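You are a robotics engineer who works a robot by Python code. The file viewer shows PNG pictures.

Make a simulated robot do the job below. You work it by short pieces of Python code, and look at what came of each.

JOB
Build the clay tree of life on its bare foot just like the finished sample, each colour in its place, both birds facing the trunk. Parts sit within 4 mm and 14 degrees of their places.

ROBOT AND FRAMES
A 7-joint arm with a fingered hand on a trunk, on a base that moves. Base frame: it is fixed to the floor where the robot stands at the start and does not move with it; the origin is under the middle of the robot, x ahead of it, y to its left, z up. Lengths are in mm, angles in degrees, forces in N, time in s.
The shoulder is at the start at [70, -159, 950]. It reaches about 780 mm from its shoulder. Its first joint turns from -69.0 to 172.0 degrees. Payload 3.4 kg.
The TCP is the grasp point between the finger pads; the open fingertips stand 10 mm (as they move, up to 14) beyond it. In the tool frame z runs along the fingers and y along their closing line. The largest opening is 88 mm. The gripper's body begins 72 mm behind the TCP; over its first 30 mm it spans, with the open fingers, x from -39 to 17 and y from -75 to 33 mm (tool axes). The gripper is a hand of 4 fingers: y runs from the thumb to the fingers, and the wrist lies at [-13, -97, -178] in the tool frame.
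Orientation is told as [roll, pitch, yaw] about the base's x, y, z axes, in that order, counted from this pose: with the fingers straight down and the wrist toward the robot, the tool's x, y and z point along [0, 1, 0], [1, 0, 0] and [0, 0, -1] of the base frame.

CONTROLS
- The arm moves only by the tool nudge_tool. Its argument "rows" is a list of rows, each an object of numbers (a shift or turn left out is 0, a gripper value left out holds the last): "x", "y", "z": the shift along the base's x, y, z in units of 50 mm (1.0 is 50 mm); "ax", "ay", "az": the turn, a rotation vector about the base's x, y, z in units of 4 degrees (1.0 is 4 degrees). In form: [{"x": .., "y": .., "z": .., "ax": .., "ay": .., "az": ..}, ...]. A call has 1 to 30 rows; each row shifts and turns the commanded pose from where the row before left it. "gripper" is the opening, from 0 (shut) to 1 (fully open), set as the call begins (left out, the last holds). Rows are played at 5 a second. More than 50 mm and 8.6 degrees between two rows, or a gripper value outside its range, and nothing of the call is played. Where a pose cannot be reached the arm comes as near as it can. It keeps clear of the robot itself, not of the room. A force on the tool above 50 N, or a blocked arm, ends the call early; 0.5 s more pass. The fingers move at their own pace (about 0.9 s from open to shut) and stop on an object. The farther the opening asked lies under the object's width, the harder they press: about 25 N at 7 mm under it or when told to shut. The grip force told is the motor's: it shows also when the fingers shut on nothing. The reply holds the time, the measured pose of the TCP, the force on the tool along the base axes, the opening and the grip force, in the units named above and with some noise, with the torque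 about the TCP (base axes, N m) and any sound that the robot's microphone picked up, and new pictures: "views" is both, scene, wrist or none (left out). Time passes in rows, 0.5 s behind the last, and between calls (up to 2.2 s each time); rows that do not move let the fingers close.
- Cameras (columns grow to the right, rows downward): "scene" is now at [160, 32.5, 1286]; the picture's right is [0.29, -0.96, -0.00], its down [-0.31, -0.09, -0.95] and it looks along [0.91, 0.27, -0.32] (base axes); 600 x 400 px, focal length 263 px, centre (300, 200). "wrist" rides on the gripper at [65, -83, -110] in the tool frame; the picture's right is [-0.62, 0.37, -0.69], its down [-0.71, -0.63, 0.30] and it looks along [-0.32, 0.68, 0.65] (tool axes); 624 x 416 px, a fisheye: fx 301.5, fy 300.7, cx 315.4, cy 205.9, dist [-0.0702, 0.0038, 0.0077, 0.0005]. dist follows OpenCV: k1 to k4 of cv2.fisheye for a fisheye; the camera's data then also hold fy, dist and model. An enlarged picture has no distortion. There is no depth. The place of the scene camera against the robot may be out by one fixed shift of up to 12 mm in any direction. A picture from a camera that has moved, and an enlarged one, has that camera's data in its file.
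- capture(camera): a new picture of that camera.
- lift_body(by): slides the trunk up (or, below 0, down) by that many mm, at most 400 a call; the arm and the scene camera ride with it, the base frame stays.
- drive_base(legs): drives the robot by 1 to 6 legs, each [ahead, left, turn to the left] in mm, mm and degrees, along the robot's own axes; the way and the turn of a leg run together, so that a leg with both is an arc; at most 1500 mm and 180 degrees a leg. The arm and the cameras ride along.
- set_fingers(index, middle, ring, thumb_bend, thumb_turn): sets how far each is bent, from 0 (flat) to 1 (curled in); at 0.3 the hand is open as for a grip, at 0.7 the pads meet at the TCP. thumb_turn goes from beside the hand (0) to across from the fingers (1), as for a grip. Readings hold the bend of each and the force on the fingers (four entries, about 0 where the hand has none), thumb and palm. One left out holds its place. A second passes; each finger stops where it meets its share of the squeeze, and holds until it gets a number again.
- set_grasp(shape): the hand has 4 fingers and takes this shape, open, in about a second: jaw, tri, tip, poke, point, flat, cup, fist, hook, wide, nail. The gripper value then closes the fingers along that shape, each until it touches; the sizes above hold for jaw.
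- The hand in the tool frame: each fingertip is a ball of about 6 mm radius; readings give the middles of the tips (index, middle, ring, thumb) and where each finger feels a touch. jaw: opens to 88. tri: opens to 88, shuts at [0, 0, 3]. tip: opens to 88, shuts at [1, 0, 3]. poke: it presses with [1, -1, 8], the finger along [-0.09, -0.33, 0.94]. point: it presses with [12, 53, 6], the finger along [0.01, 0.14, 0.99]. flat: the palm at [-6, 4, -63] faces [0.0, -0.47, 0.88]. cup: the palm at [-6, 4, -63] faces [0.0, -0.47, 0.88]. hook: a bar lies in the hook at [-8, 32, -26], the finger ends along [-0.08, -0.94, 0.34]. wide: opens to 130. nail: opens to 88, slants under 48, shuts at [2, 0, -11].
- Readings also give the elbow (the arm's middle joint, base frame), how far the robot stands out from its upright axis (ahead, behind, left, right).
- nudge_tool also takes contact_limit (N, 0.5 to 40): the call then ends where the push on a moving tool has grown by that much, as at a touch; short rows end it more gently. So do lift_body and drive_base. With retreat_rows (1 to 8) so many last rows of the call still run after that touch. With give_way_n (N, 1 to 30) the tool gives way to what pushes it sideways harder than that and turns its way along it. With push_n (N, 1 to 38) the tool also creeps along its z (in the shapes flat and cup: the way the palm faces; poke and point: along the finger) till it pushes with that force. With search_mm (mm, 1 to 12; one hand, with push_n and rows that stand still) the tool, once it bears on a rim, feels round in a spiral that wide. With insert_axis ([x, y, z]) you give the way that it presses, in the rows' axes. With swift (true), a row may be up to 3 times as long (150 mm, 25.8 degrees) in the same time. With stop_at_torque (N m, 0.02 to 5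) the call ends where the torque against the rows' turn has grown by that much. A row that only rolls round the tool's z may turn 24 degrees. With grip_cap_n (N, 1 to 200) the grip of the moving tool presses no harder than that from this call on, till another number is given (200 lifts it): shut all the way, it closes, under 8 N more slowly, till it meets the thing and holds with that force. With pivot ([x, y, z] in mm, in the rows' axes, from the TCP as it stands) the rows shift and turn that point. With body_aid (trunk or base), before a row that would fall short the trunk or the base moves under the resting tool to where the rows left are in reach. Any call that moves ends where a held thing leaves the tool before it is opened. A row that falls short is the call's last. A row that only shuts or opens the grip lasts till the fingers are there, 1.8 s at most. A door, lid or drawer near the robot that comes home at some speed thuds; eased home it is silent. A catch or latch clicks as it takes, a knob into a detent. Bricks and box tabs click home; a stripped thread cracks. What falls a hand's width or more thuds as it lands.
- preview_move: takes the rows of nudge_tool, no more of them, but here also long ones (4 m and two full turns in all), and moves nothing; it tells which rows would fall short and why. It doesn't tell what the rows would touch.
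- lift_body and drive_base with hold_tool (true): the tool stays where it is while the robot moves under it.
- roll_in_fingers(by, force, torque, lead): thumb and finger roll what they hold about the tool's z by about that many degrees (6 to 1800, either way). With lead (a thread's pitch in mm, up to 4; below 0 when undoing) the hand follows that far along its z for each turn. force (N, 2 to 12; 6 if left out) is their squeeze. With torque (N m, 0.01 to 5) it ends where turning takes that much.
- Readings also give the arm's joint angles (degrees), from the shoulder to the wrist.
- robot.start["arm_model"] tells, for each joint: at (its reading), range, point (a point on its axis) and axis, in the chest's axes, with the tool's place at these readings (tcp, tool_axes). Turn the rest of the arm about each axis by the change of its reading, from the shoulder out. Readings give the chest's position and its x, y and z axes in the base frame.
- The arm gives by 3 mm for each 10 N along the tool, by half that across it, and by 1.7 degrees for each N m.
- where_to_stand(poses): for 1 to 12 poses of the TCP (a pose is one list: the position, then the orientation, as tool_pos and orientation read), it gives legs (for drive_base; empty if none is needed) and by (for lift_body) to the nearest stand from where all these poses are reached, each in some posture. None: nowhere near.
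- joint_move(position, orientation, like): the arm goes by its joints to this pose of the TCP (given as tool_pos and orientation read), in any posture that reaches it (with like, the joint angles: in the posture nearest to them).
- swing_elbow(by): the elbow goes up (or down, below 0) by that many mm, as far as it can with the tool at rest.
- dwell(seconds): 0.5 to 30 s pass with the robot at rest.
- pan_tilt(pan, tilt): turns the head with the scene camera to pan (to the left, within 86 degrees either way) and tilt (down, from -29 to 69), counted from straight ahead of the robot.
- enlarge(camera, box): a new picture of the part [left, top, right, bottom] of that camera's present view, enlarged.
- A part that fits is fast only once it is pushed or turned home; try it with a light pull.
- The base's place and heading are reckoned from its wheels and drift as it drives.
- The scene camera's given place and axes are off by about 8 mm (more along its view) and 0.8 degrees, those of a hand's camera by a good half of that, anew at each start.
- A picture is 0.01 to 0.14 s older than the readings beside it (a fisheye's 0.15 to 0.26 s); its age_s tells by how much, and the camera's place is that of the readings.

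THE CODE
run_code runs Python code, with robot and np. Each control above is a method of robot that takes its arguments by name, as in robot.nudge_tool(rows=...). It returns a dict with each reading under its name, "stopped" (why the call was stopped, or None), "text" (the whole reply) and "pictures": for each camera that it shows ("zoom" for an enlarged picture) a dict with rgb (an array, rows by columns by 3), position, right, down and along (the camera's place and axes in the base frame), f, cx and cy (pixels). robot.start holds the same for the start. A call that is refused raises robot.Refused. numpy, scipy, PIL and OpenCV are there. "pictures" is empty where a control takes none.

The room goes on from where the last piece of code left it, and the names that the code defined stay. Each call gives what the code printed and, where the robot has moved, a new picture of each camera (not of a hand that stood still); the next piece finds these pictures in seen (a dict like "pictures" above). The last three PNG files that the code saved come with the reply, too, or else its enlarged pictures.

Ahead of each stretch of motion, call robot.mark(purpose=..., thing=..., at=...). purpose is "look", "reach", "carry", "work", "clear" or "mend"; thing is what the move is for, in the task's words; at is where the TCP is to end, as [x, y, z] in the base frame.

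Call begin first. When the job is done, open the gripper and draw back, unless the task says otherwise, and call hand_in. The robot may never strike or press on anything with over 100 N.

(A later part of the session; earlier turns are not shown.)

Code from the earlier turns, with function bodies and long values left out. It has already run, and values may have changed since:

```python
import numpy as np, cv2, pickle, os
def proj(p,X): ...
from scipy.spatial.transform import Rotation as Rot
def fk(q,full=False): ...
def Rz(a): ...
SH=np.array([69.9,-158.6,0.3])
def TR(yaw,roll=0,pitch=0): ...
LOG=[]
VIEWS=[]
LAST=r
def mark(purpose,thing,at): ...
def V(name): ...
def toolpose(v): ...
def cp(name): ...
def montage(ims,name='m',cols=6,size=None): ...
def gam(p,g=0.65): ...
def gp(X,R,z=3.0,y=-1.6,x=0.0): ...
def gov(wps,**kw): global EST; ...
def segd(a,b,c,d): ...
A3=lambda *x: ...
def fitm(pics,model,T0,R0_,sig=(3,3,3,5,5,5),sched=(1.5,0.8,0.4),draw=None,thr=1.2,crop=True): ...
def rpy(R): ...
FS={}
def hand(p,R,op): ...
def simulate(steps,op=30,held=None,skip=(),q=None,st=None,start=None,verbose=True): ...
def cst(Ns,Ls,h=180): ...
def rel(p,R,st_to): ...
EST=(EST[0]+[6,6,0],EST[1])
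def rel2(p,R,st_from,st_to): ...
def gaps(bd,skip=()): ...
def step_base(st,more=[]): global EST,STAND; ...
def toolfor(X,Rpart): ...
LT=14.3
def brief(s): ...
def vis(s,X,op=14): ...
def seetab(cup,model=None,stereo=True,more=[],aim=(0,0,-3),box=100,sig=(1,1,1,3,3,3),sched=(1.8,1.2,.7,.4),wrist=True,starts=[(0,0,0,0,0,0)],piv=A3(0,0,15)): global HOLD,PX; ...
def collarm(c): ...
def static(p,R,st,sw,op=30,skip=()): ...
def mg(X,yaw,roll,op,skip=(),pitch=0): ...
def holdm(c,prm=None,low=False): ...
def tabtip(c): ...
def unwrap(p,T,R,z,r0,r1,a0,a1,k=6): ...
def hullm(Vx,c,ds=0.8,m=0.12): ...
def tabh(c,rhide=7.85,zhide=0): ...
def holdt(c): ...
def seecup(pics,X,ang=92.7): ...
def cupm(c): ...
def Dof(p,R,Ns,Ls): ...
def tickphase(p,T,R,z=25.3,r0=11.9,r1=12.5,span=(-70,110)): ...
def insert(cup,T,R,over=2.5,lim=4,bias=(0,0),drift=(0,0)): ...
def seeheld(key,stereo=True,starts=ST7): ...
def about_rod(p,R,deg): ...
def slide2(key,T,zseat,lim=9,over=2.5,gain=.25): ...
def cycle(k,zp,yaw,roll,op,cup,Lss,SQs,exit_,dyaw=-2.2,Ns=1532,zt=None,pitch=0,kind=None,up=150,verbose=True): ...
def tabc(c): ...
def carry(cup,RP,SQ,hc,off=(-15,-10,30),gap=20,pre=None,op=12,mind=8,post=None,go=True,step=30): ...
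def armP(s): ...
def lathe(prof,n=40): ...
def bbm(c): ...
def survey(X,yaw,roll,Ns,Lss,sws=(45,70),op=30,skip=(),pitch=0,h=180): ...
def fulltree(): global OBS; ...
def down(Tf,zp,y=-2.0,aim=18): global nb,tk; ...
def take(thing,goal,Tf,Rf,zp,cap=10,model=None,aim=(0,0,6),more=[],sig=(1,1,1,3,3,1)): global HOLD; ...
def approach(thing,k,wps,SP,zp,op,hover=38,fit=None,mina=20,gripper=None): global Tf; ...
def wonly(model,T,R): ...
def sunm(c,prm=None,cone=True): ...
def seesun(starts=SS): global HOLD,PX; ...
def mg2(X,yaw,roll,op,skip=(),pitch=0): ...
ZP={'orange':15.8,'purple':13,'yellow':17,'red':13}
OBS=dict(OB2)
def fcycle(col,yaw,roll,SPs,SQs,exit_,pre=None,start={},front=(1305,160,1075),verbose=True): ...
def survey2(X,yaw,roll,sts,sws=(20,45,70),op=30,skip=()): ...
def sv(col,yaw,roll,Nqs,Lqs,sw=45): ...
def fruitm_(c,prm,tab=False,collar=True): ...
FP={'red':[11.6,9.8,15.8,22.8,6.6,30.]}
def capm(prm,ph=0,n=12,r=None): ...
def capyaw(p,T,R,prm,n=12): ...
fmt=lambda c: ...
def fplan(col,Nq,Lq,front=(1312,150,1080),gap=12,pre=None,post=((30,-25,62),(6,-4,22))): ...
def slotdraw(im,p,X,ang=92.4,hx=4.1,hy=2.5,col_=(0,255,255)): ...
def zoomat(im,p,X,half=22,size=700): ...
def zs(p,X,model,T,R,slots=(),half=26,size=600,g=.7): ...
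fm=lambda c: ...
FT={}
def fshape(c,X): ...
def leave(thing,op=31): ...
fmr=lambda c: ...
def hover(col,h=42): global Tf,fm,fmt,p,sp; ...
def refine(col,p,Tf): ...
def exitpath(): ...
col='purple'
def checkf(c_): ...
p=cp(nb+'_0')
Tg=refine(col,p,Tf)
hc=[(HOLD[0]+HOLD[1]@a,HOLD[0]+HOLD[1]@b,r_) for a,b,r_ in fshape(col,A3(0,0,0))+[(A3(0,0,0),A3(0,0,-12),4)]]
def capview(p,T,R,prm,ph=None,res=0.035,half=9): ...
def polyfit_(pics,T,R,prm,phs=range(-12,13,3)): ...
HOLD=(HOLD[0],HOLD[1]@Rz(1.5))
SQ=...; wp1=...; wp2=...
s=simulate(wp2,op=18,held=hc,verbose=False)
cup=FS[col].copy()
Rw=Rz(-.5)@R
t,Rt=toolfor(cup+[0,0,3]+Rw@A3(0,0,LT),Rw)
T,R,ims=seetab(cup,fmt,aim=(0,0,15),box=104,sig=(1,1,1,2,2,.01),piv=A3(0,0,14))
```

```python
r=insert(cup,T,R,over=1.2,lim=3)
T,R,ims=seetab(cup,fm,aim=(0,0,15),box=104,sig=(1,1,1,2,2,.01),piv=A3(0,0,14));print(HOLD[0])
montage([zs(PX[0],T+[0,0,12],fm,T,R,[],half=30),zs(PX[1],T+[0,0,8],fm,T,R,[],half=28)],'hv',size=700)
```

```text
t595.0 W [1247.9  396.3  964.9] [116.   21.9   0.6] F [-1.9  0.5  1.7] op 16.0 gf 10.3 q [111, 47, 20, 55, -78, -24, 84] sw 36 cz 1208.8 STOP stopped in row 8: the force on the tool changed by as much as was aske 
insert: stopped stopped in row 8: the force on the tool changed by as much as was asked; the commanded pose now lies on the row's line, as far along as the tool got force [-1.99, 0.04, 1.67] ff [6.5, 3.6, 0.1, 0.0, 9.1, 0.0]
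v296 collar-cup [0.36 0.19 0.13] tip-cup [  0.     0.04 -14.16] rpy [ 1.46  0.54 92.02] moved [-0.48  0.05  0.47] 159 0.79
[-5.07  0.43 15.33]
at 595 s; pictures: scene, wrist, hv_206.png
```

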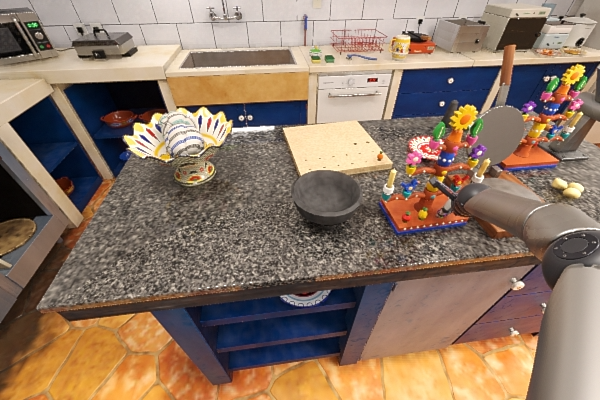

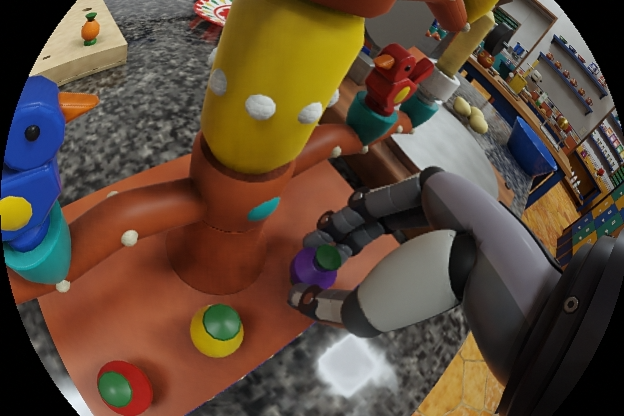

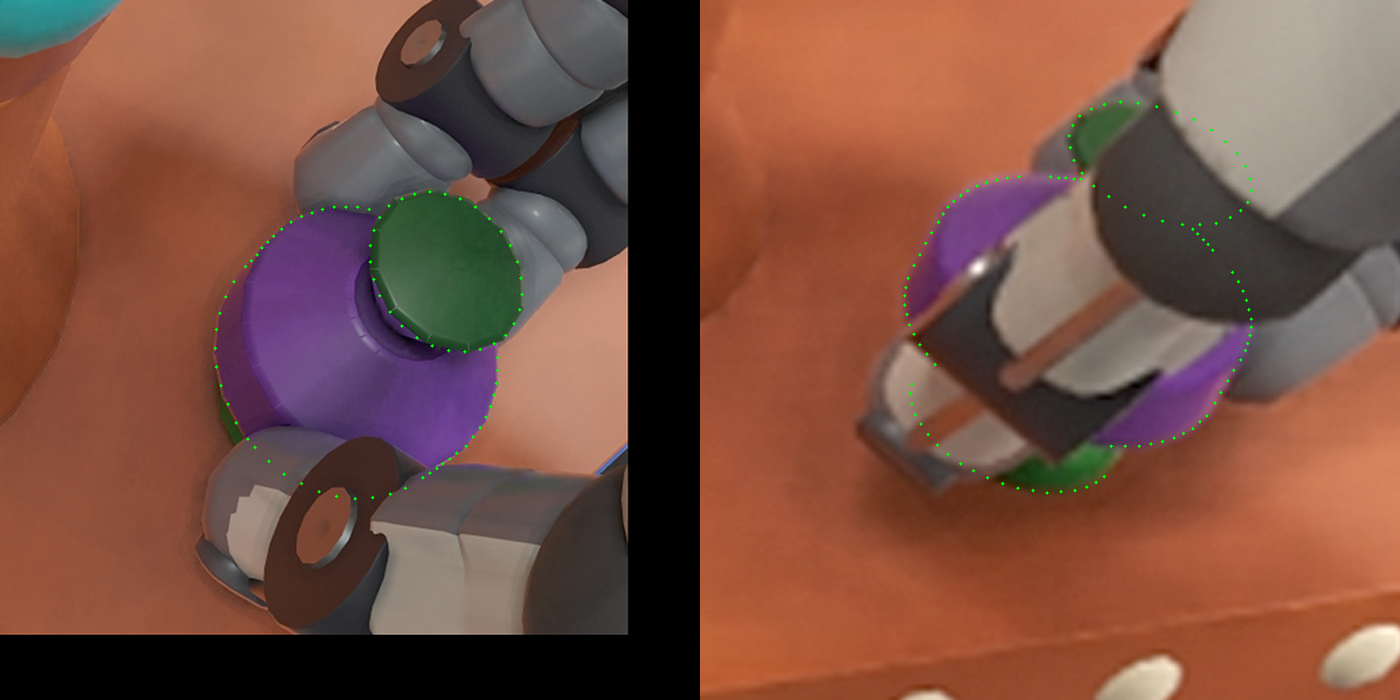

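```python
OBS['Fpurple']=fshape('purple',FS['purple'])
col='orange';k='orange'
for yaw,roll in ((112,30),(116,27),(120,25),(124,23),(120,28)):
    R_=TR(yaw,roll,.5);gs={}
    for dz in (0,10,20):
        for k_,x in gaps(hand(gp(FS[col]+[0,0,ZP[col]+dz],R_,y=-.5),R_,30)).items():
            if k_ not in gs or x[0]<gs[k_][0]: gs[k_]=x
    print(yaw,roll,sorted([(x[0],k_,x[1]) for k_,x in gs.items()])[:5])
    Rk=TR(yaw+2.2,roll);tk=gp(FT[col]+[0,0,ZP[col]],Rk,y=-1)
    for h in (180,205,225):
        Ns=1602+(Rz(h)@SH)[0]
        for Ls in (-140,-80,-20,40):
            o=[]
            for sw in (5,20,35):
                try: s=static(tk,Rk,cst(Ns,Ls,h),sw,skip=('orange',))
                except Exception: s=None
                if s is not None and s['D']<562: o.append('sw%d:m%d D%d %d%s'%(sw,s['mm'],s['D'],s['arm'][0],s['arm'][1][:5]))
            if o: print('     h',h,round(Ns),Ls,' | '.join(o))
```

```text
112 30 [(4, 'floor', 'middle1'), (11, 'Fpurple', 'thumb1'), (18, 'teal', 'index2'), (19, 'ARM-yellow', 'cam'), (20, 'ARM-bbead', 'cam')]
     h 180 1532 -20 sw5:m57 D560 16pinkf | sw20:m62 D560 8pinkf | sw35:m67 D560 1pinkf
     h 180 1532 40 sw5:m52 D530 17pinkf | sw20:m59 D530 7pinkf | sw35:m61 D530 -5pinkf
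     h 205 1472 -80 sw5:m47 D549 35pinkf | sw20:m41 D549 26pinkf | sw35:m36 D549 16pinkf
     h 205 1472 -20 sw5:m35 D511 36pinkf | sw20:m26 D511 23pinkf | sw35:m16 D511 9pinkf
     h 205 1472 40 sw5:m6 D478 40pinkf | sw20:m18 D478 21leafL | sw35:m14 D478 1leafL
     h 225 1440 -80 sw5:m38 D527 43pinkf | sw20:m37 D527 31pinkf | sw35:m35 D527 18pinkf
     h 225 1440 -20 sw5:m16 D487 45pinkf | sw20:m22 D487 31pinkf | sw35:m31 D487 15pinkf
     h 225 1440 40 sw5:m-7 D453 60 | sw20:m2 D452 24leafL | sw35:m25 D452 -1leafL
116 27 [(5, 'floor', 'middle1'), (12, 'Fpurple', 'thumb1'), (15, 'teal', 'index2'), (18, 'ARM-yellow', 'cam'), (19, 'ARM-bbead', 'cam')]
     h 180 1532 40 sw5:m52 D535 18pinkf | sw20:m59 D535 8pinkf | sw35:m62 D535 -3pinkf
     h 205 1472 -80 sw5:m50 D555 35pinkf | sw20:m45 D555 27pinkf | sw35:m42 D555 18pinkf
     h 205 1472 -20 sw5:m36 D517 37pinkf | sw20:m28 D517 25pinkf | sw35:m18 D517 11pinkf
     h 205 1472 40 sw5:m-7 D484 41leafL | sw20:m24 D484 20leafL | sw35:m15 D484 -1leafL
     h 225 1440 -80 sw5:m39 D533 44pinkf | sw20:m38 D533 32pinkf | sw35:m36 D533 20pinkf
     h 225 1440 -20 sw5:m30 D493 60 | sw20:m31 D493 34pinkf | sw35:m31 D493 18pinkf
     h 225 1440 40 sw5:m-11 D458 60 | sw20:m15 D458 23leafL | sw35:m29 D458 -1leafL
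120 25 [(5, 'floor', 'middle1'), (13, 'Fpurple', 'thumb1'), (13, 'teal', 'index3'), (20, 'ARM-yellow', 'cam'), (21, 'ARM-bbead', 'cam')]
     h 180 1532 40 sw5:m52 D539 17pinkf | sw20:m59 D539 8pinkf | sw35:m63 D539 -3pinkf
     h 205 1472 -80 sw5:m54 D560 33pinkf | sw20:m50 D560 25pinkf | sw35:m50 D560 18pinkf
     h 205 1472 -20 sw5:m37 D522 37pinkf | sw20:m29 D522 25pinkf | sw35:m20 D522 12pinkf
     h 205 1472 40 sw5:m-7 D488 39leafL | sw20:m25 D488 18leafL | sw35:m15 D488 -3leafL
     h 225 1440 -80 sw5:m39 D538 43pinkf | sw20:m39 D538 32pinkf | sw35:m37 D538 20pinkf
     h 225 1440 -20 sw5:m31 D498 60 | sw20:m32 D498 34pinkf | sw35:m32 D498 18pinkf
     h 225 1440 40 sw5:m-6 D462 44leafL | sw20:m25 D462 21leafL | sw35:m29 D462 -3leafL
124 23 [(5, 'floor', 'middle1'), (9, 'teal', 'index3'), (14, 'Fpurple', 'thumb1'), (19, 'holder1', 'index3'), (21, 'ARM-yellow', 'cam')]
     h 180 1532 40 sw5:m53 D544 16pinkf | sw20:m59 D544 8pinkf | sw35:m64 D544 -4pinkf
     h 205 1472 -20 sw5:m38 D526 37pinkf | sw20:m30 D526 25pinkf | sw35:m22 D526 12pinkf
     h 205 1472 40 sw5:m33 D492 37leafL | sw20:m25 D492 16leafL | sw35:m16 D492 -4leafL
     h 225 1440 -80 sw5:m41 D543 42pinkf | sw20:m40 D543 32pinkf | sw35:m38 D543 20pinkf
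     h 225 1440 -20 sw5:m31 D503 60 | sw20:m32 D503 34leafL | sw35:m32 D503 17leafL
     h 225 1440 40 sw5:m23 D467 43leafL | sw20:m27 D467 19leafL | sw35:m29 D467 -5leafL
120 28 [(4, 'floor', 'middle1'), (13, 'Fpurple', 'thumb1'), (14, 'teal', 'index2'), (22, 'holder1', 'index3'), (26, 'ARM-yellow', 'cam')]
     h 180 1532 40 sw5:m53 D536 11pinkf | sw20:m60 D536 2pinkf | sw35:m63 D536 -10pinkf
     h 205 1472 -80 sw5:m53 D559 26pinkf | sw20:m49 D559 18pinkf | sw35:m47 D559 10pinkf
     h 205 1472 -20 sw5:m36 D520 30pinkf | sw20:m27 D520 18pinkf | sw35:m17 D520 5pinkf
     h 205 1472 40 sw5:m21 D485 32leafL | sw20:m23 D485 12leafL | sw35:m13 D485 -8leafL
     h 225 1440 -80 sw5:m40 D537 36pinkf | sw20:m38 D537 25pinkf | sw35:m37 D537 12pinkf
     h 225 1440 -20 sw5:m31 D496 40pinkf | sw20:m32 D496 27pinkf | sw35:m31 D496 11pinkf
     h 225 1440 40 sw5:m10 D460 38leafL | sw20:m4 D460 15leafL | sw35:m29 D460 -9leafL
at 595 s; pictures: none, as the robot has not moved
```

```python
for yaw,roll in ((116,27),(120,25),(118,27)):
    Rk=TR(yaw+2.2,roll);tk=gp(FT[col]+[0,0,ZP[col]],Rk,y=-1)
    for Ls in (30,60,90,120):
        o=[]
        for sw in (-40,-25,-10,5):
            try: s=static(tk,Rk,cst(1532,Ls),sw,skip=('orange',))
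            except Exception: s=None
            if s is not None: o.append('sw%d:m%d D%d %d%s'%(sw,s['mm'],s['D'],s['arm'][0],s['arm'][1][:5]))
        print(yaw,roll,Ls,' | '.join(o))
e=exitpath();s0=simulate([(EST[0],EST[1])]+e,op=30,verbose=False);print(s0['gaps'])
Rk=TR(121,26);tk=gp(FT[col]+[0,0,ZP[col]],Rk,y=-1)
for Ls in (55,85):
  for swg in (20,10,0,-15):
    SP=cst(1532,Ls);w=rel((960,150+(Ls-55),1090),Rk,SP)
    wps=[(A3(1312,280,1055),TR(117,23)),(A3(1290,165,1080),TR(119,25)),w]
    s=simulate(wps+[('swivel',swg),('base',SP),(tk+[0,-20,85],Rk),(tk+[0,0,44],Rk),(tk,Rk)],op=30,skip=(k,),q=s0['q'],start=s0['start'],verbose=False);print(Ls,swg,w[0].round(),brief(s),s['sw'])
    Rp=TR(119,26);tpl=gp(FS[col]+[0,0,ZP[col]],Rp,y=-1)
    for Nq,Lq in ((1800,110),):
        SQ=cst(Nq,Lq);w2=rel2((1305,200,1080),Rp,SP,SQ)
        s2=simulate([(tk+[0,0,62],Rk),w2,('base',SQ),(tpl+[60,-70,80],Rp),(tpl+[14,-2,45],Rp),(tpl+[0,0,24],Rp),(tpl,Rp)],op=20,q=s['q'],st=s['st'],start=s['start'],skip=(k,),verbose=False)
        print('      SQ',Nq,Lq,w2[0].round(),brief(s2),s2['sw'],vis(s2,FS[col]+[0,0,-8],18))
```

```text
116 27 30 sw-40:m35 D540 39pinkf | sw-25:m40 D540 33pinkf | sw-10:m46 D540 26pinkf | sw5:m53 D540 17pinkf
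116 27 60 sw-40:m30 D526 41pinkf | sw-25:m36 D526 35pinkf | sw-10:m43 D526 28pinkf | sw5:m50 D526 20pinkf
116 27 90 sw-40:m25 D514 41pinkf | sw-25:m31 D514 36pinkf | sw-10:m39 D514 30pinkf | sw5:m47 D514 22pinkf
116 27 120 sw-40:m20 D503 41pinkf | sw-25:m27 D503 37pinkf | sw-10:m35 D503 32pinkf | sw5:m43 D503 17leafL
120 25 30 sw-40:m36 D544 36pinkf | sw-25:m41 D544 30pinkf | sw-10:m47 D544 24pinkf | sw5:m53 D544 16pinkf
120 25 60 sw-40:m31 D530 38pinkf | sw-25:m37 D530 33pinkf | sw-10:m43 D530 27pinkf | sw5:m50 D530 20pinkf
120 25 90 sw-40:m26 D517 40pinkf | sw-25:m32 D517 35pinkf | sw-10:m40 D517 30pinkf | sw5:m47 D517 21leafL
120 25 120 sw-40:m21 D506 40pinkf | sw-25:m28 D506 37pinkf | sw-10:m36 D506 32leafL | sw5:m44 D506 14leafL
118 27 30 sw-40:m36 D541 35pinkf | sw-25:m41 D541 30pinkf | sw-10:m47 D541 23pinkf | sw5:m53 D541 15pinkf
118 27 60 sw-40:m30 D527 38pinkf | sw-25:m36 D527 32pinkf | sw-10:m43 D527 26pinkf | sw5:m50 D527 18pinkf
118 27 90 sw-40:m25 D514 39pinkf | sw-25:m32 D514 34pinkf | sw-10:m39 D514 28pinkf | sw5:m47 D514 20leafL
118 27 120 sw-40:m21 D503 39pinkf | sw-25:m28 D503 35pinkf | sw-10:m36 D503 30pinkf | sw5:m44 D503 14leafL
{'stub': (19, 'thumb1'), 'Fpurple': (2, 'index1'), 'floor': (3, 'middle1'), 'teal': (20, 'index3'), 'Fyellow': (21, 'thumb2'), 'ARM-ybead': (42, 'cam'), 'ARM-bluebird': (36, 'cam'), 'ARM-yellow': (19, 'cam'), 'ARM-pinkfl': (29, 'cam'), 'ARM-bbead': (37, 'cam'), 'ARM-pink': (44, 'cam')}
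55 20 [1231.  155. 1090.] mm (21, 1) D 531 head 307 arm [(2, 'pinkfl', 'fore')] [(6, 'floor', 'middle1'), (23, 'holder2', 'middle3')] sw 27 q [111, 39, 15, 57, -75, -17, 91] [40, 37, 36, 20, 20, 33, 32, 27]
      SQ 1800 110 [1037.  145. 1080.] mm (19, 1) D 529 head 279 arm [(6, 'leafL', 'fore')] [(-2, 'holder2', 'middle3'), (5, 'floor', 'middle1')] sw 29 q [114, 46, 12, 58, -69, -16, 81] [34, 17, 17, 14, 32, 32, 29] [(2, 'thumb1'), (6, 'thumb2')]
55 10 [1231.  155. 1090.] mm (21, 1) D 531 head 285 arm [(6, 'pinkfl', 'fore')] [(6, 'floor', 'middle1'), (23, 'holder2', 'middle3')] sw 23 q [111, 37, 11, 57, -68, -15, 89] [40, 37, 36, 10, 10, 28, 28, 23]
      SQ 1800 110 [1037.  145. 1080.] mm (2, 7) D 529 head 202 arm [(10, 'leafL', 'fore')] [(-2, 'holder2', 'middle3'), (5, 'floor', 'middle1')] sw -17 q [111, 24, -27, 58, -116, 14, 167] [30, -10, -10, 2, -16, -19, -17] [(2, 'thumb1'), (6, 'thumb2')]
55 0 [1231.  155. 1090.] mm (21, 1) D 531 head 264 arm [(10, 'pinkfl', 'fore')] [(6, 'floor', 'middle1'), (23, 'holder2', 'middle3')] sw 18 q [112, 34, 6, 57, -60, -13, 85] [40, 37, 36, 0, 0, 22, 22, 18]
      SQ 1800 110 [1037.  145. 1080.] mm (10, 2) D 529 head 186 arm [(15, 'leafL', 'fore')] [(-2, 'holder2', 'middle3'), (5, 'floor', 'middle1')] sw 28 q [114, 46, 11, 58, -67, -15, 80] [24, -21, -21, -2, 30, 31, 28] [(2, 'thumb1'), (6, 'thumb2')]
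55 -15 [1231.  155. 1090.] mm (17, 2) D 531 head 242 arm [(19, 'pinkfl', 'fore')] [(6, 'floor', 'middle1'), (23, 'holder2', 'middle3')] sw 4 q [112, 27, -6, 57, -23, -9, 60] [40, 37, 36, -15, -15, 5, 6, 4]
      SQ 1800 110 [1037.  145. 1080.] mm (10, 2) D 529 head 187 arm [(20, 'yellow', 'cam')] [(-2, 'holder2', 'middle3'), (5, 'floor', 'middle1')] sw 12 q [115, 38, -3, 58, -31, -9, 57] [7, -20, -20, 0, 13, 13, 12] [(2, 'thumb1'), (6, 'thumb2')]
85 20 [1231.  155. 1090.] mm (21, 1) D 518 head 307 arm [(2, 'leafL', 'fore')] [(6, 'floor', 'middle1'), (21, 'holder2', 'middle3')] sw 21 q [114, 34, 8, 63, -82, -16, 106] [40, 37, 36, 20, 20, 29, 27, 21]
      SQ 1800 110 [1037.  175. 1080.] mm (19, 1) D 528 head 277 arm [(2, 'leafL', 'fore')] [(-11, 'holder2', 'middle3'), (5, 'floor', 'middle1')] sw 29 q [114, 46, 12, 58, -69, -16, 81] [29, 16, 16, 14, 32, 32, 29] [(2, 'thumb1'), (6, 'thumb2')]
85 10 [1231.  155. 1090.] mm (21, 1) D 518 head 285 arm [(9, 'leafL', 'fore')] [(6, 'floor', 'middle1'), (21, 'holder2', 'middle3')] sw 15 q [114, 30, 3, 63, -73, -12, 103] [40, 37, 36, 10, 10, 23, 21, 15]
      SQ 1800 110 [1037.  175. 1080.] mm (2, 7) D 528 head 199 arm [(9, 'leafL', 'fore')] [(-11, 'holder2', 'middle3'), (5, 'floor', 'middle1')] sw -17 q [111, 24, -27, 58, -117, 14, 168] [24, -11, -11, 2, -16, -19, -17] [(2, 'thumb1'), (6, 'thumb2')]
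85 0 [1231.  155. 1090.] mm (21, 1) D 518 head 264 arm [(16, 'leafL', 'fore')] [(6, 'floor', 'middle1'), (21, 'holder2', 'middle3')] sw 9 q [115, 27, -2, 63, -62, -9, 97] [40, 37, 36, 0, 0, 16, 15, 9]
      SQ 1800 110 [1037.  175. 1080.] mm (10, 2) D 528 head 186 arm [(16, 'leafL', 'fore')] [(-11, 'holder2', 'middle3'), (5, 'floor', 'middle1')] sw 29 q [114, 46, 11, 58, -68, -15, 80] [18, -21, -21, -3, 31, 31, 29] [(2, 'thumb1'), (6, 'thumb2')]
85 -15 [1231.  155. 1090.] mm (17, 2) D 518 head 242 arm [(25, 'pinkfl', 'fore')] [(6, 'floor', 'middle1'), (21, 'holder2', 'middle3')] sw -2 q [114, 21, -11, 63, -22, -6, 66] [40, 37, 36, -15, -15, 0, 1, -2]
      SQ 1800 110 [1037.  175. 1080.] mm (10, 2) D 528 head 187 arm [(20, 'yellow', 'cam')] [(-11, 'holder2', 'middle3'), (5, 'floor', 'middle1')] sw 13 q [115, 38, -3, 58, -31, -9, 57] [2, -20, -20, 0, 13, 13, 13] [(2, 'thumb1'), (6, 'thumb2')]
at 595 s; pictures: none, as the robot has not moved
```

```python
for yaw in (85,95,102,109):
  for roll in (30,34,38):
    R_=TR(yaw,roll,.5);gs={}
    for dz in (0,10,20):
        for k_,x in gaps(hand(gp(FS[col]+[0,0,ZP[col]+dz],R_,y=-.5),R_,30)).items():
            if k_!='floor' and (k_ not in gs or x[0]<gs[k_][0]): gs[k_]=x
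    Rk=TR(yaw+2.2,roll);tk=gp(FT[col]+[0,0,ZP[col]],Rk,y=-1);oo=[]
    for Ls in (-20,30,80):
        o=[]
        for sw in (0,15,35):
            try: s=static(tk,Rk,cst(1532,Ls),sw,skip=('orange',))
            except Exception: s=None
            if s is not None and s['D']<562: o.append('%d(m%d)'%(s['arm'][0],s['mm']))
        oo.append('L%d '%Ls+' '.join(o))
    print(yaw,roll,sorted([(x[0],k_[-6:],x[1]) for k_,x in gs.items()])[:3],' | '.join(oo))
print(OBS['pinkfl'],OBS['holder2'],OBS['leafL'])
```

```text
85 30 [(-19, '-bbead', 'cam'), (-19, 'yellow', 'cam'), (-8, 'RM-rod', 'cam')] L-20  | L30 60(m43) 60(m39) 32(m38) | L80 60(m31) 45(m28) 24(m29)
85 34 [(-10, 'yellow', 'cam'), (-9, '-bbead', 'cam'), (1, 'RM-rod', 'cam')] L-20 60(m48) 60(m44) 37(m43) | L30 60(m30) 60(m28) 26(m29) | L80 60(m19) 40(m18) 18(m20)
85 38 [(-1, 'yellow', 'cam'), (0, '-bbead', 'cam'), (5, 'purple', 'thumb2')] L-20 60(m33) 44(m30) 30(m32) | L30 60(m15) 41(m15) 21(m19) | L80 60(m5) 35(m6) 12(m11)
95 30 [(-5, 'yellow', 'cam'), (-4, '-bbead', 'cam'), (6, 'RM-rod', 'cam')] L-20 60(m52) 41(m57) 30(m62) | L30 60(m46) 35(m44) 17(m44) | L80 60(m33) 33(m31) 13(m33)
95 34 [(4, 'yellow', 'cam'), (5, '-bbead', 'cam'), (7, 'purple', 'thumb1')] L-20 43(m52) 35(m54) 22(m52) | L30 41(m33) 29(m31) 10(m34) | L80 39(m16) 26(m18) 6(m24)
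95 38 [(7, 'purple', 'thumb1'), (14, 'yellow', 'cam'), (15, '-bbead', 'cam')] L-20 37(m43) 29(m38) 15(m40) | L30 35(m10) 22(m15) 2(m23) | L80 32(m-3) 19(m4) -1(m14)
102 30 [(5, 'yellow', 'cam'), (6, '-bbead', 'cam'), (8, 'purple', 'thumb1')] L-20 37(m53) 29(m59) 17(m65) | L30 36(m48) 24(m51) 7(m51) | L80 35(m35) 24(m33) 6(m37)
102 34 [(8, 'purple', 'thumb1'), (14, 'yellow', 'cam'), (15, '-bbead', 'cam')] L-20 31(m54) 22(m60) 9(m63) | L30 29(m38) 17(m36) -1(m40) | L80 28(m12) 17(m18) -2(m27)
102 38 [(8, 'purple', 'thumb1'), (24, 'teal', 'index1'), (24, 'yellow', 'cam')] L-20 24(m54) 14(m53) 1(m51) | L30 21(m0) 9(m15) -10(m28) | L80 21(m-2) 9(m2) -10(m16)
109 30 [(10, 'purple', 'thumb1'), (15, 'yellow', 'cam'), (16, '-bbead', 'cam')] L-20 24(m55) 16(m60) 5(m67) | L30 25(m50) 14(m57) -2(m61) | L80 27(m40) 17(m38) -1(m43)
109 34 [(10, 'purple', 'thumb1'), (20, 'teal', 'index2'), (24, 'yellow', 'cam')] L-20 17(m56) 8(m61) -4(m68) | L30 17(m50) 6(m47) -10(m50) | L80 19(m1) 9(m19) -9(m32)
109 38 [(10, 'purple', 'thumb1'), (21, 'teal', 'index2'), (33, 'yellow', 'cam')] L-20 10(m57) 0(m62) -12(m69) | L30 9(m-13) -3(m15) -19(m36) | L80 10(m10) 0(m-4) -17(m19)
[(array([1211.86,  262.81, 1131.35]), array([1210.78,  288.78, 1131.35]), 6.5), (array([1211.91,  261.81, 1141.35]), array([1210.73,  289.78, 1141.35]), 6.5), (array([1211.86,  262.81, 1149.35]), array([1210.78,  288.78, 1149.35]), 6.5), (array([1211.32,  275.79, 1155.35]), array([1211.32,  275.79, 1155.35]), 6.5)] [(array([1213.  ,  230.18, 1045.34]), array([1213.  ,  230.18, 1048.34]), 13.5), (array([1213.  ,  230.18, 1057.34]), array([1213.  ,  230.18, 1101.34]), 7), (array([1213.  ,  230.18, 1102.34]), array([1213.  ,  230.18, 1116.34]), 1)] [(array([1210.48,  309.13, 1200.44]), array([1210.06,  319.12, 1200.44]), 5.5), (array([1210.56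,  307.13, 1210.44]), array([1209.98,  321.12, 1210.44]), 5.5), (array([1210.44,  310.13, 1219.44]), array([1210.1 ,  318.12, 1219.44]), 5.5), (array([1210.27,  314.12, 1228.44]), array([1210.27,  314.12, 1228.44]), 5.5)]
at 595 s; pictures: none, as the robot has not moved
```

```python
print(VIEWS[-1].keys())
sc=[v for v in VIEWS[-45:] if v['cam']=='scene'];print([(v['name'],round(v['C'][0])) for v in sc])
print(np.linalg.norm(np.diff(fk(np.array(LAST['joint angles']),True)[2],axis=0),axis=1))
```

```text
dict_keys(['name', 'cam', 'base', 'pics', 'read', 'stand', 'WR', 'WT', 'C0', 'R0', 'xy', 'de', 'cd', 'C', 'R', 'mxy', 'n'])
[('s354', 1608), ('s357', 1446), ('s360', 1447), ('s363', 1700), ('s365', 1700), ('s367', 1701), ('s369', 1701), ('s372', 1510), ('s375', 1510), ('s378', 1731), ('s380', 1731), ('s382', 1731), ('s384', 1731), ('s387', 1474), ('s390', 1475), ('s393', 1716), ('s395', 1715), ('s397', 1715)]
[ 66.6   83.93 197.84  97.81 198.71  54.98]
at 595 s; pictures: none, as the robot has not moved
```

```python
v=V('s367');print(type(v['read']),list(v['read'].keys())[:30] if isinstance(v['read'],dict) else v['read'])
def armover(nm,q,size=900):
    p=cp(nm);v=V(nm);wv=[w for w in VIEWS if w['cam']=='wrist' and VIEWS.index(w)<VIEWS.index(v)][-1] if False else None
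    i=[j for j,w in enumerate(VIEWS) if w is v][0];wv=VIEWS[i-1];tp,tR=toolpose(wv)
    p_,R_,P,A=fk(np.array(q),True);Rb=tR@R_.T;Pw=(P-p_)@Rb.T+tp
    k=3;im=cv2.resize(gam(p,.8),None,fx=k,fy=k,interpolation=cv2.INTER_CUBIC)
    a,b=Pw[5],Pw[3];u=(b-a)/np.linalg.norm(b-a)
    for d in range(0,300,30):
        X=a+u*d;n_=np.cross(u,X-p['position']);n_/=np.linalg.norm(n_)
        for r_,c in ((0,(255,255,0)),(30,(0,255,0)),(-30,(0,255,0)),(38,(255,0,0)),(-38,(255,0,0))):
            uv=proj(p,X+n_*r_)*k;cv2.circle(im,(int(uv[0]),int(uv[1])),2,c,-1)
        cv2.putText(im,str(d),tuple((proj(p,X)*k).astype(int)),cv2.FONT_HERSHEY_PLAIN,.9,(255,255,0))
    c=(proj(p,a+u*110)*k).astype(int);x0=int(np.clip(c[0]-450,0,900));y0=int(np.clip(c[1]-300,0,600));return im[y0:y0+600,x0:x0+900]
def qat(t): return min(LOG,key=lambda l:abs(l['time_s']-t))['joint angles']
montage([armover('s367',qat(542.5)),armover('s357',qat(527)),armover('s372',qat(551.8)),armover('s397',qat(595))],'arm',cols=2,size=600)
```

```text
<class 'dict'> ['stopped', 'time_s', 'tool_pos', 'orientation', 'wrist_force', 'mean force', 'torque', 'opening', 'grip_force', 'shape', 'bend', 'finger forces', 'fingertips', 'touch', 'joint angles', 'elbow', "joints allow a turn about the tool's z of", 'trunk travel left (down, up)', 'robot x, y, heading', 'stands out', 'chest position', 'chest axes', 'head pan, tilt']
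at 595 s; pictures: arm_207.png
```

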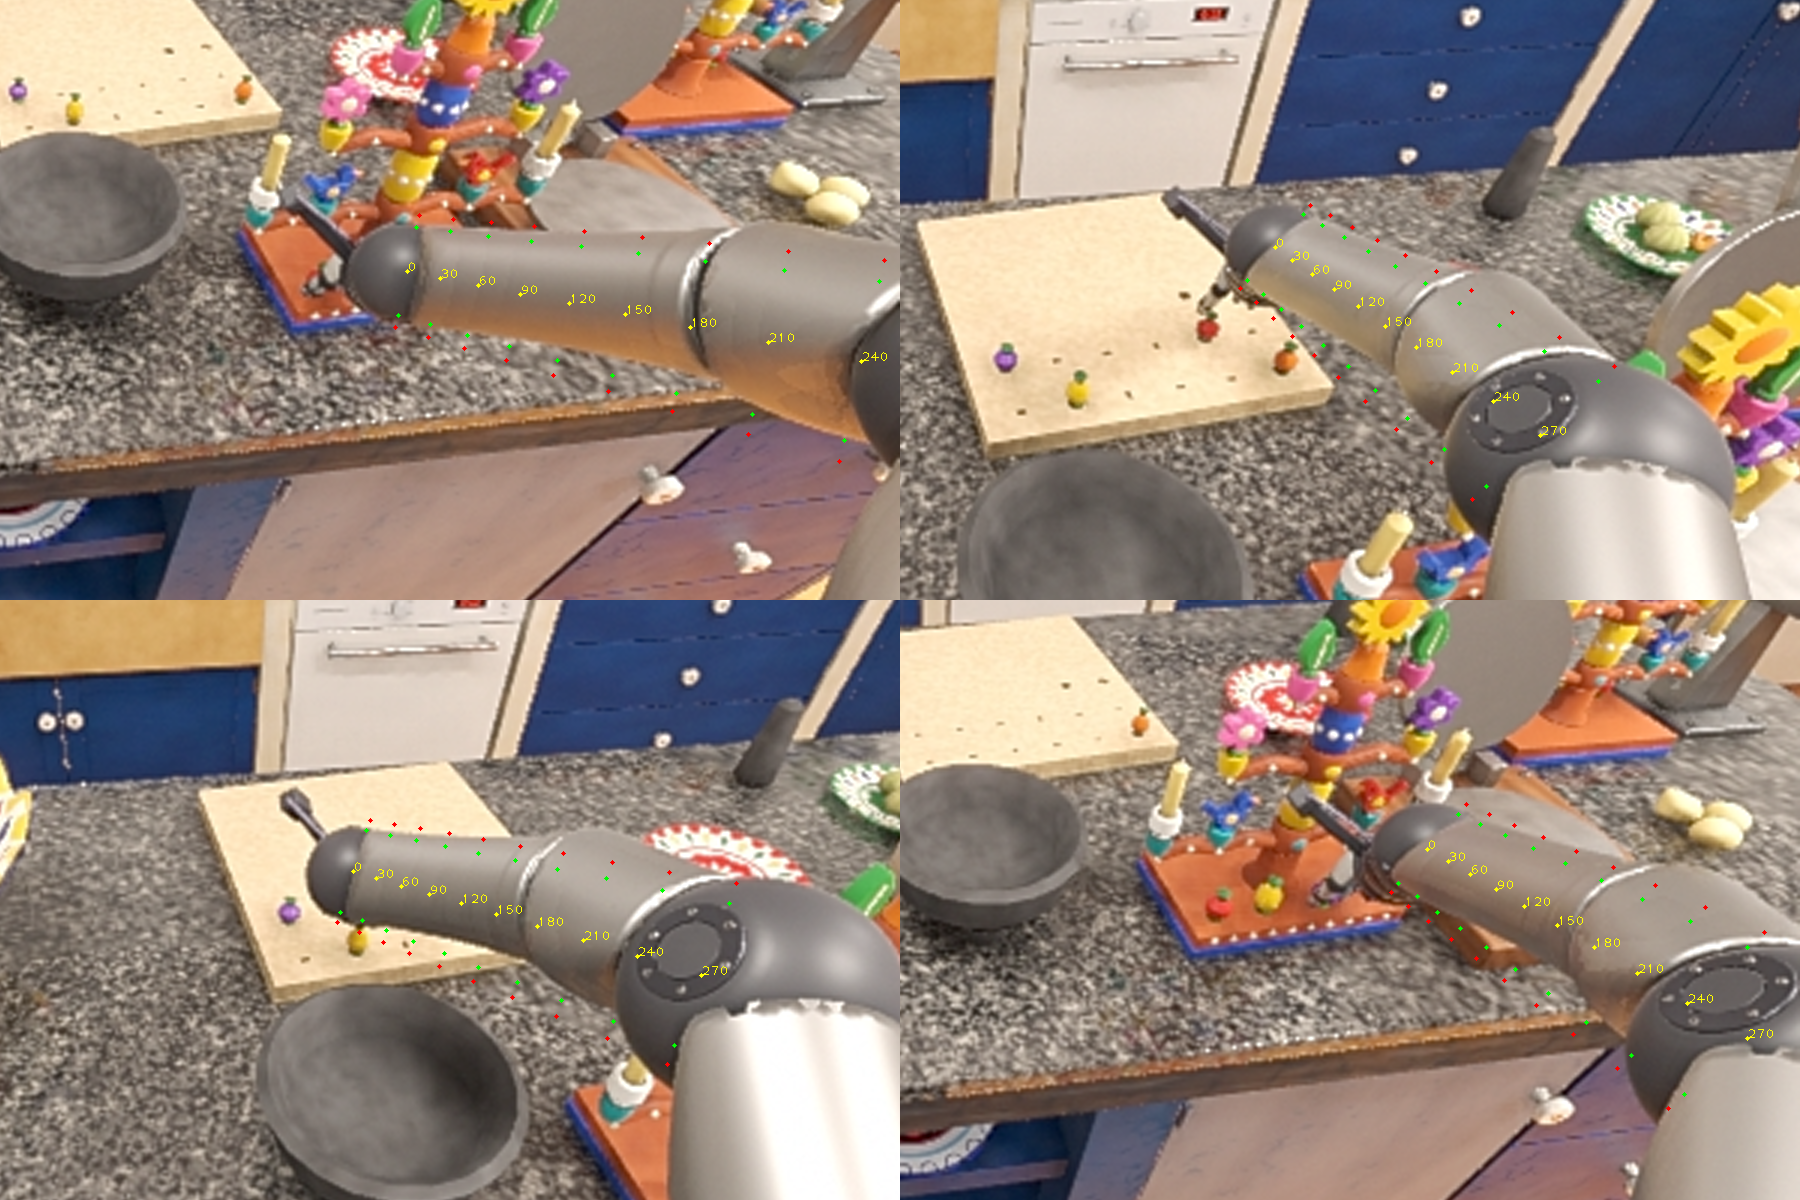

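```python
def armover2(nm):
    p=cp(nm);v=V(nm);i=[j for j,w in enumerate(VIEWS) if w is v][0];wv=VIEWS[i-1];tp,tR=toolpose(wv);q=v['read']['joint angles']
    p_,R_,P,A=fk(np.array(q),True);Rb=tR@R_.T;Pw=(P-p_)@Rb.T+tp
    k=3;im=cv2.resize(gam(p,.8),None,fx=k,fy=k,interpolation=cv2.INTER_CUBIC)
    a=Pw[5];u=Rb@A[4];u*=np.sign(u@(Pw[3]-a))
    for d in range(0,280,20):
        X=a+u*d;n_=np.cross(u,X-p['position']);n_/=np.linalg.norm(n_)
        for r_,c in ((0,(255,255,0)),(31,(0,255,0)),(-31,(0,255,0)),(40,(255,0,0)),(-40,(255,0,0))):
            uv=proj(p,X+n_*r_)*k;cv2.circle(im,(int(uv[0]),int(uv[1])),2,c,-1)
        if d%40==0: cv2.putText(im,str(d),tuple((proj(p,X)*k).astype(int)),cv2.FONT_HERSHEY_PLAIN,.9,(255,255,0))
    c=(proj(p,a+u*110)*k).astype(int);x0=int(np.clip(c[0]-450,0,900));y0=int(np.clip(c[1]-300,0,600));return im[y0:y0+600,x0:x0+900]
montage([armover2(n) for n in ('s367','s357','s372','s397')],'arm',cols=2,size=600)
def foregap(q,st):
    _,_,P,A=fk(q,True);Rb=Rz(st[2]);Pw=P@Rb.T+A3(st[0],st[1],st[3]);u=Rb@A[4];a=Pw[5];u=u*np.sign(u@(Pw[3]-a));best=(99,)
    for d in range(0,300,5):
        r_=np.interp(d,[0,170,215,300],[31,31,40,44])
        for k_ in ('pinkfl','leafL','holder2','pink','yellow','sunT'):
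            for a2,b2,r2 in OBS[k_]:
                g=segd(a+u*d,a+u*(d+.01),a2,b2)-r_-r2
                if g<best[0]: best=(round(g),k_,d)
    return best
for yaw,roll in ((109,31),(116,27),(120,25)):
    Rk=TR(yaw+2.2,roll);tk=gp(FT[col]+[0,0,ZP[col]],Rk,y=-1)
    for Ls in (0,30,60,90):
        o=[]
        for sw in (0,10,20,35):
            s=static(tk,Rk,cst(1532,Ls),sw,skip=('orange',))
            o.append('sw%d %s'%(sw,foregap(s['q'],list(cst(1532,Ls))+[LAST['chest position'][2]+4])))
        print(yaw,roll,Ls,s['D'],' | '.join(o))
```

```text
109 31 0 547 sw0 (35, 'pinkfl', 125) | sw10 (28, 'pinkfl', 125) | sw20 (20, 'pinkfl', 135) | sw35 (7, 'pinkfl', 140)
109 31 30 532 sw0 (38, 'pinkfl', 130) | sw10 (30, 'pinkfl', 125) | sw20 (22, 'pinkfl', 130) | sw35 (8, 'pinkfl', 140)
109 31 60 519 sw0 (40, 'pinkfl', 120) | sw10 (33, 'pinkfl', 125) | sw20 (23, 'leafL', 165) | sw35 (4, 'leafL', 175)
109 31 90 507 sw0 (42, 'pinkfl', 120) | sw10 (30, 'leafL', 155) | sw20 (15, 'leafL', 185) | sw35 (-8, 'leafL', 180)
116 27 0 555 sw0 (32, 'pinkfl', 130) | sw10 (26, 'pinkfl', 140) | sw20 (18, 'pinkfl', 140) | sw35 (7, 'pinkfl', 145)
116 27 30 540 sw0 (37, 'pinkfl', 135) | sw10 (30, 'pinkfl', 130) | sw20 (22, 'pinkfl', 130) | sw35 (8, 'pinkfl', 140)
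116 27 60 526 sw0 (40, 'pinkfl', 125) | sw10 (31, 'leafL', 160) | sw20 (18, 'leafL', 165) | sw35 (-1, 'leafL', 165)
116 27 90 514 sw0 (39, 'leafL', 155) | sw10 (25, 'leafL', 160) | sw20 (10, 'leafL', 180) | sw35 (-12, 'leafL', 180)
120 25 0 559 sw0 (30, 'pinkfl', 140) | sw10 (24, 'pinkfl', 145) | sw20 (17, 'pinkfl', 140) | sw35 (6, 'pinkfl', 145)
120 25 30 544 sw0 (36, 'pinkfl', 140) | sw10 (29, 'pinkfl', 135) | sw20 (21, 'pinkfl', 140) | sw35 (9, 'pinkfl', 150)
120 25 60 530 sw0 (40, 'pinkfl', 135) | sw10 (28, 'leafL', 160) | sw20 (15, 'leafL', 160) | sw35 (-3, 'leafL', 165)
120 25 90 517 sw0 (36, 'leafL', 160) | sw10 (22, 'leafL', 160) | sw20 (7, 'leafL', 180) | sw35 (-15, 'leafL', 175)
at 595 s; pictures: arm_208.png
```

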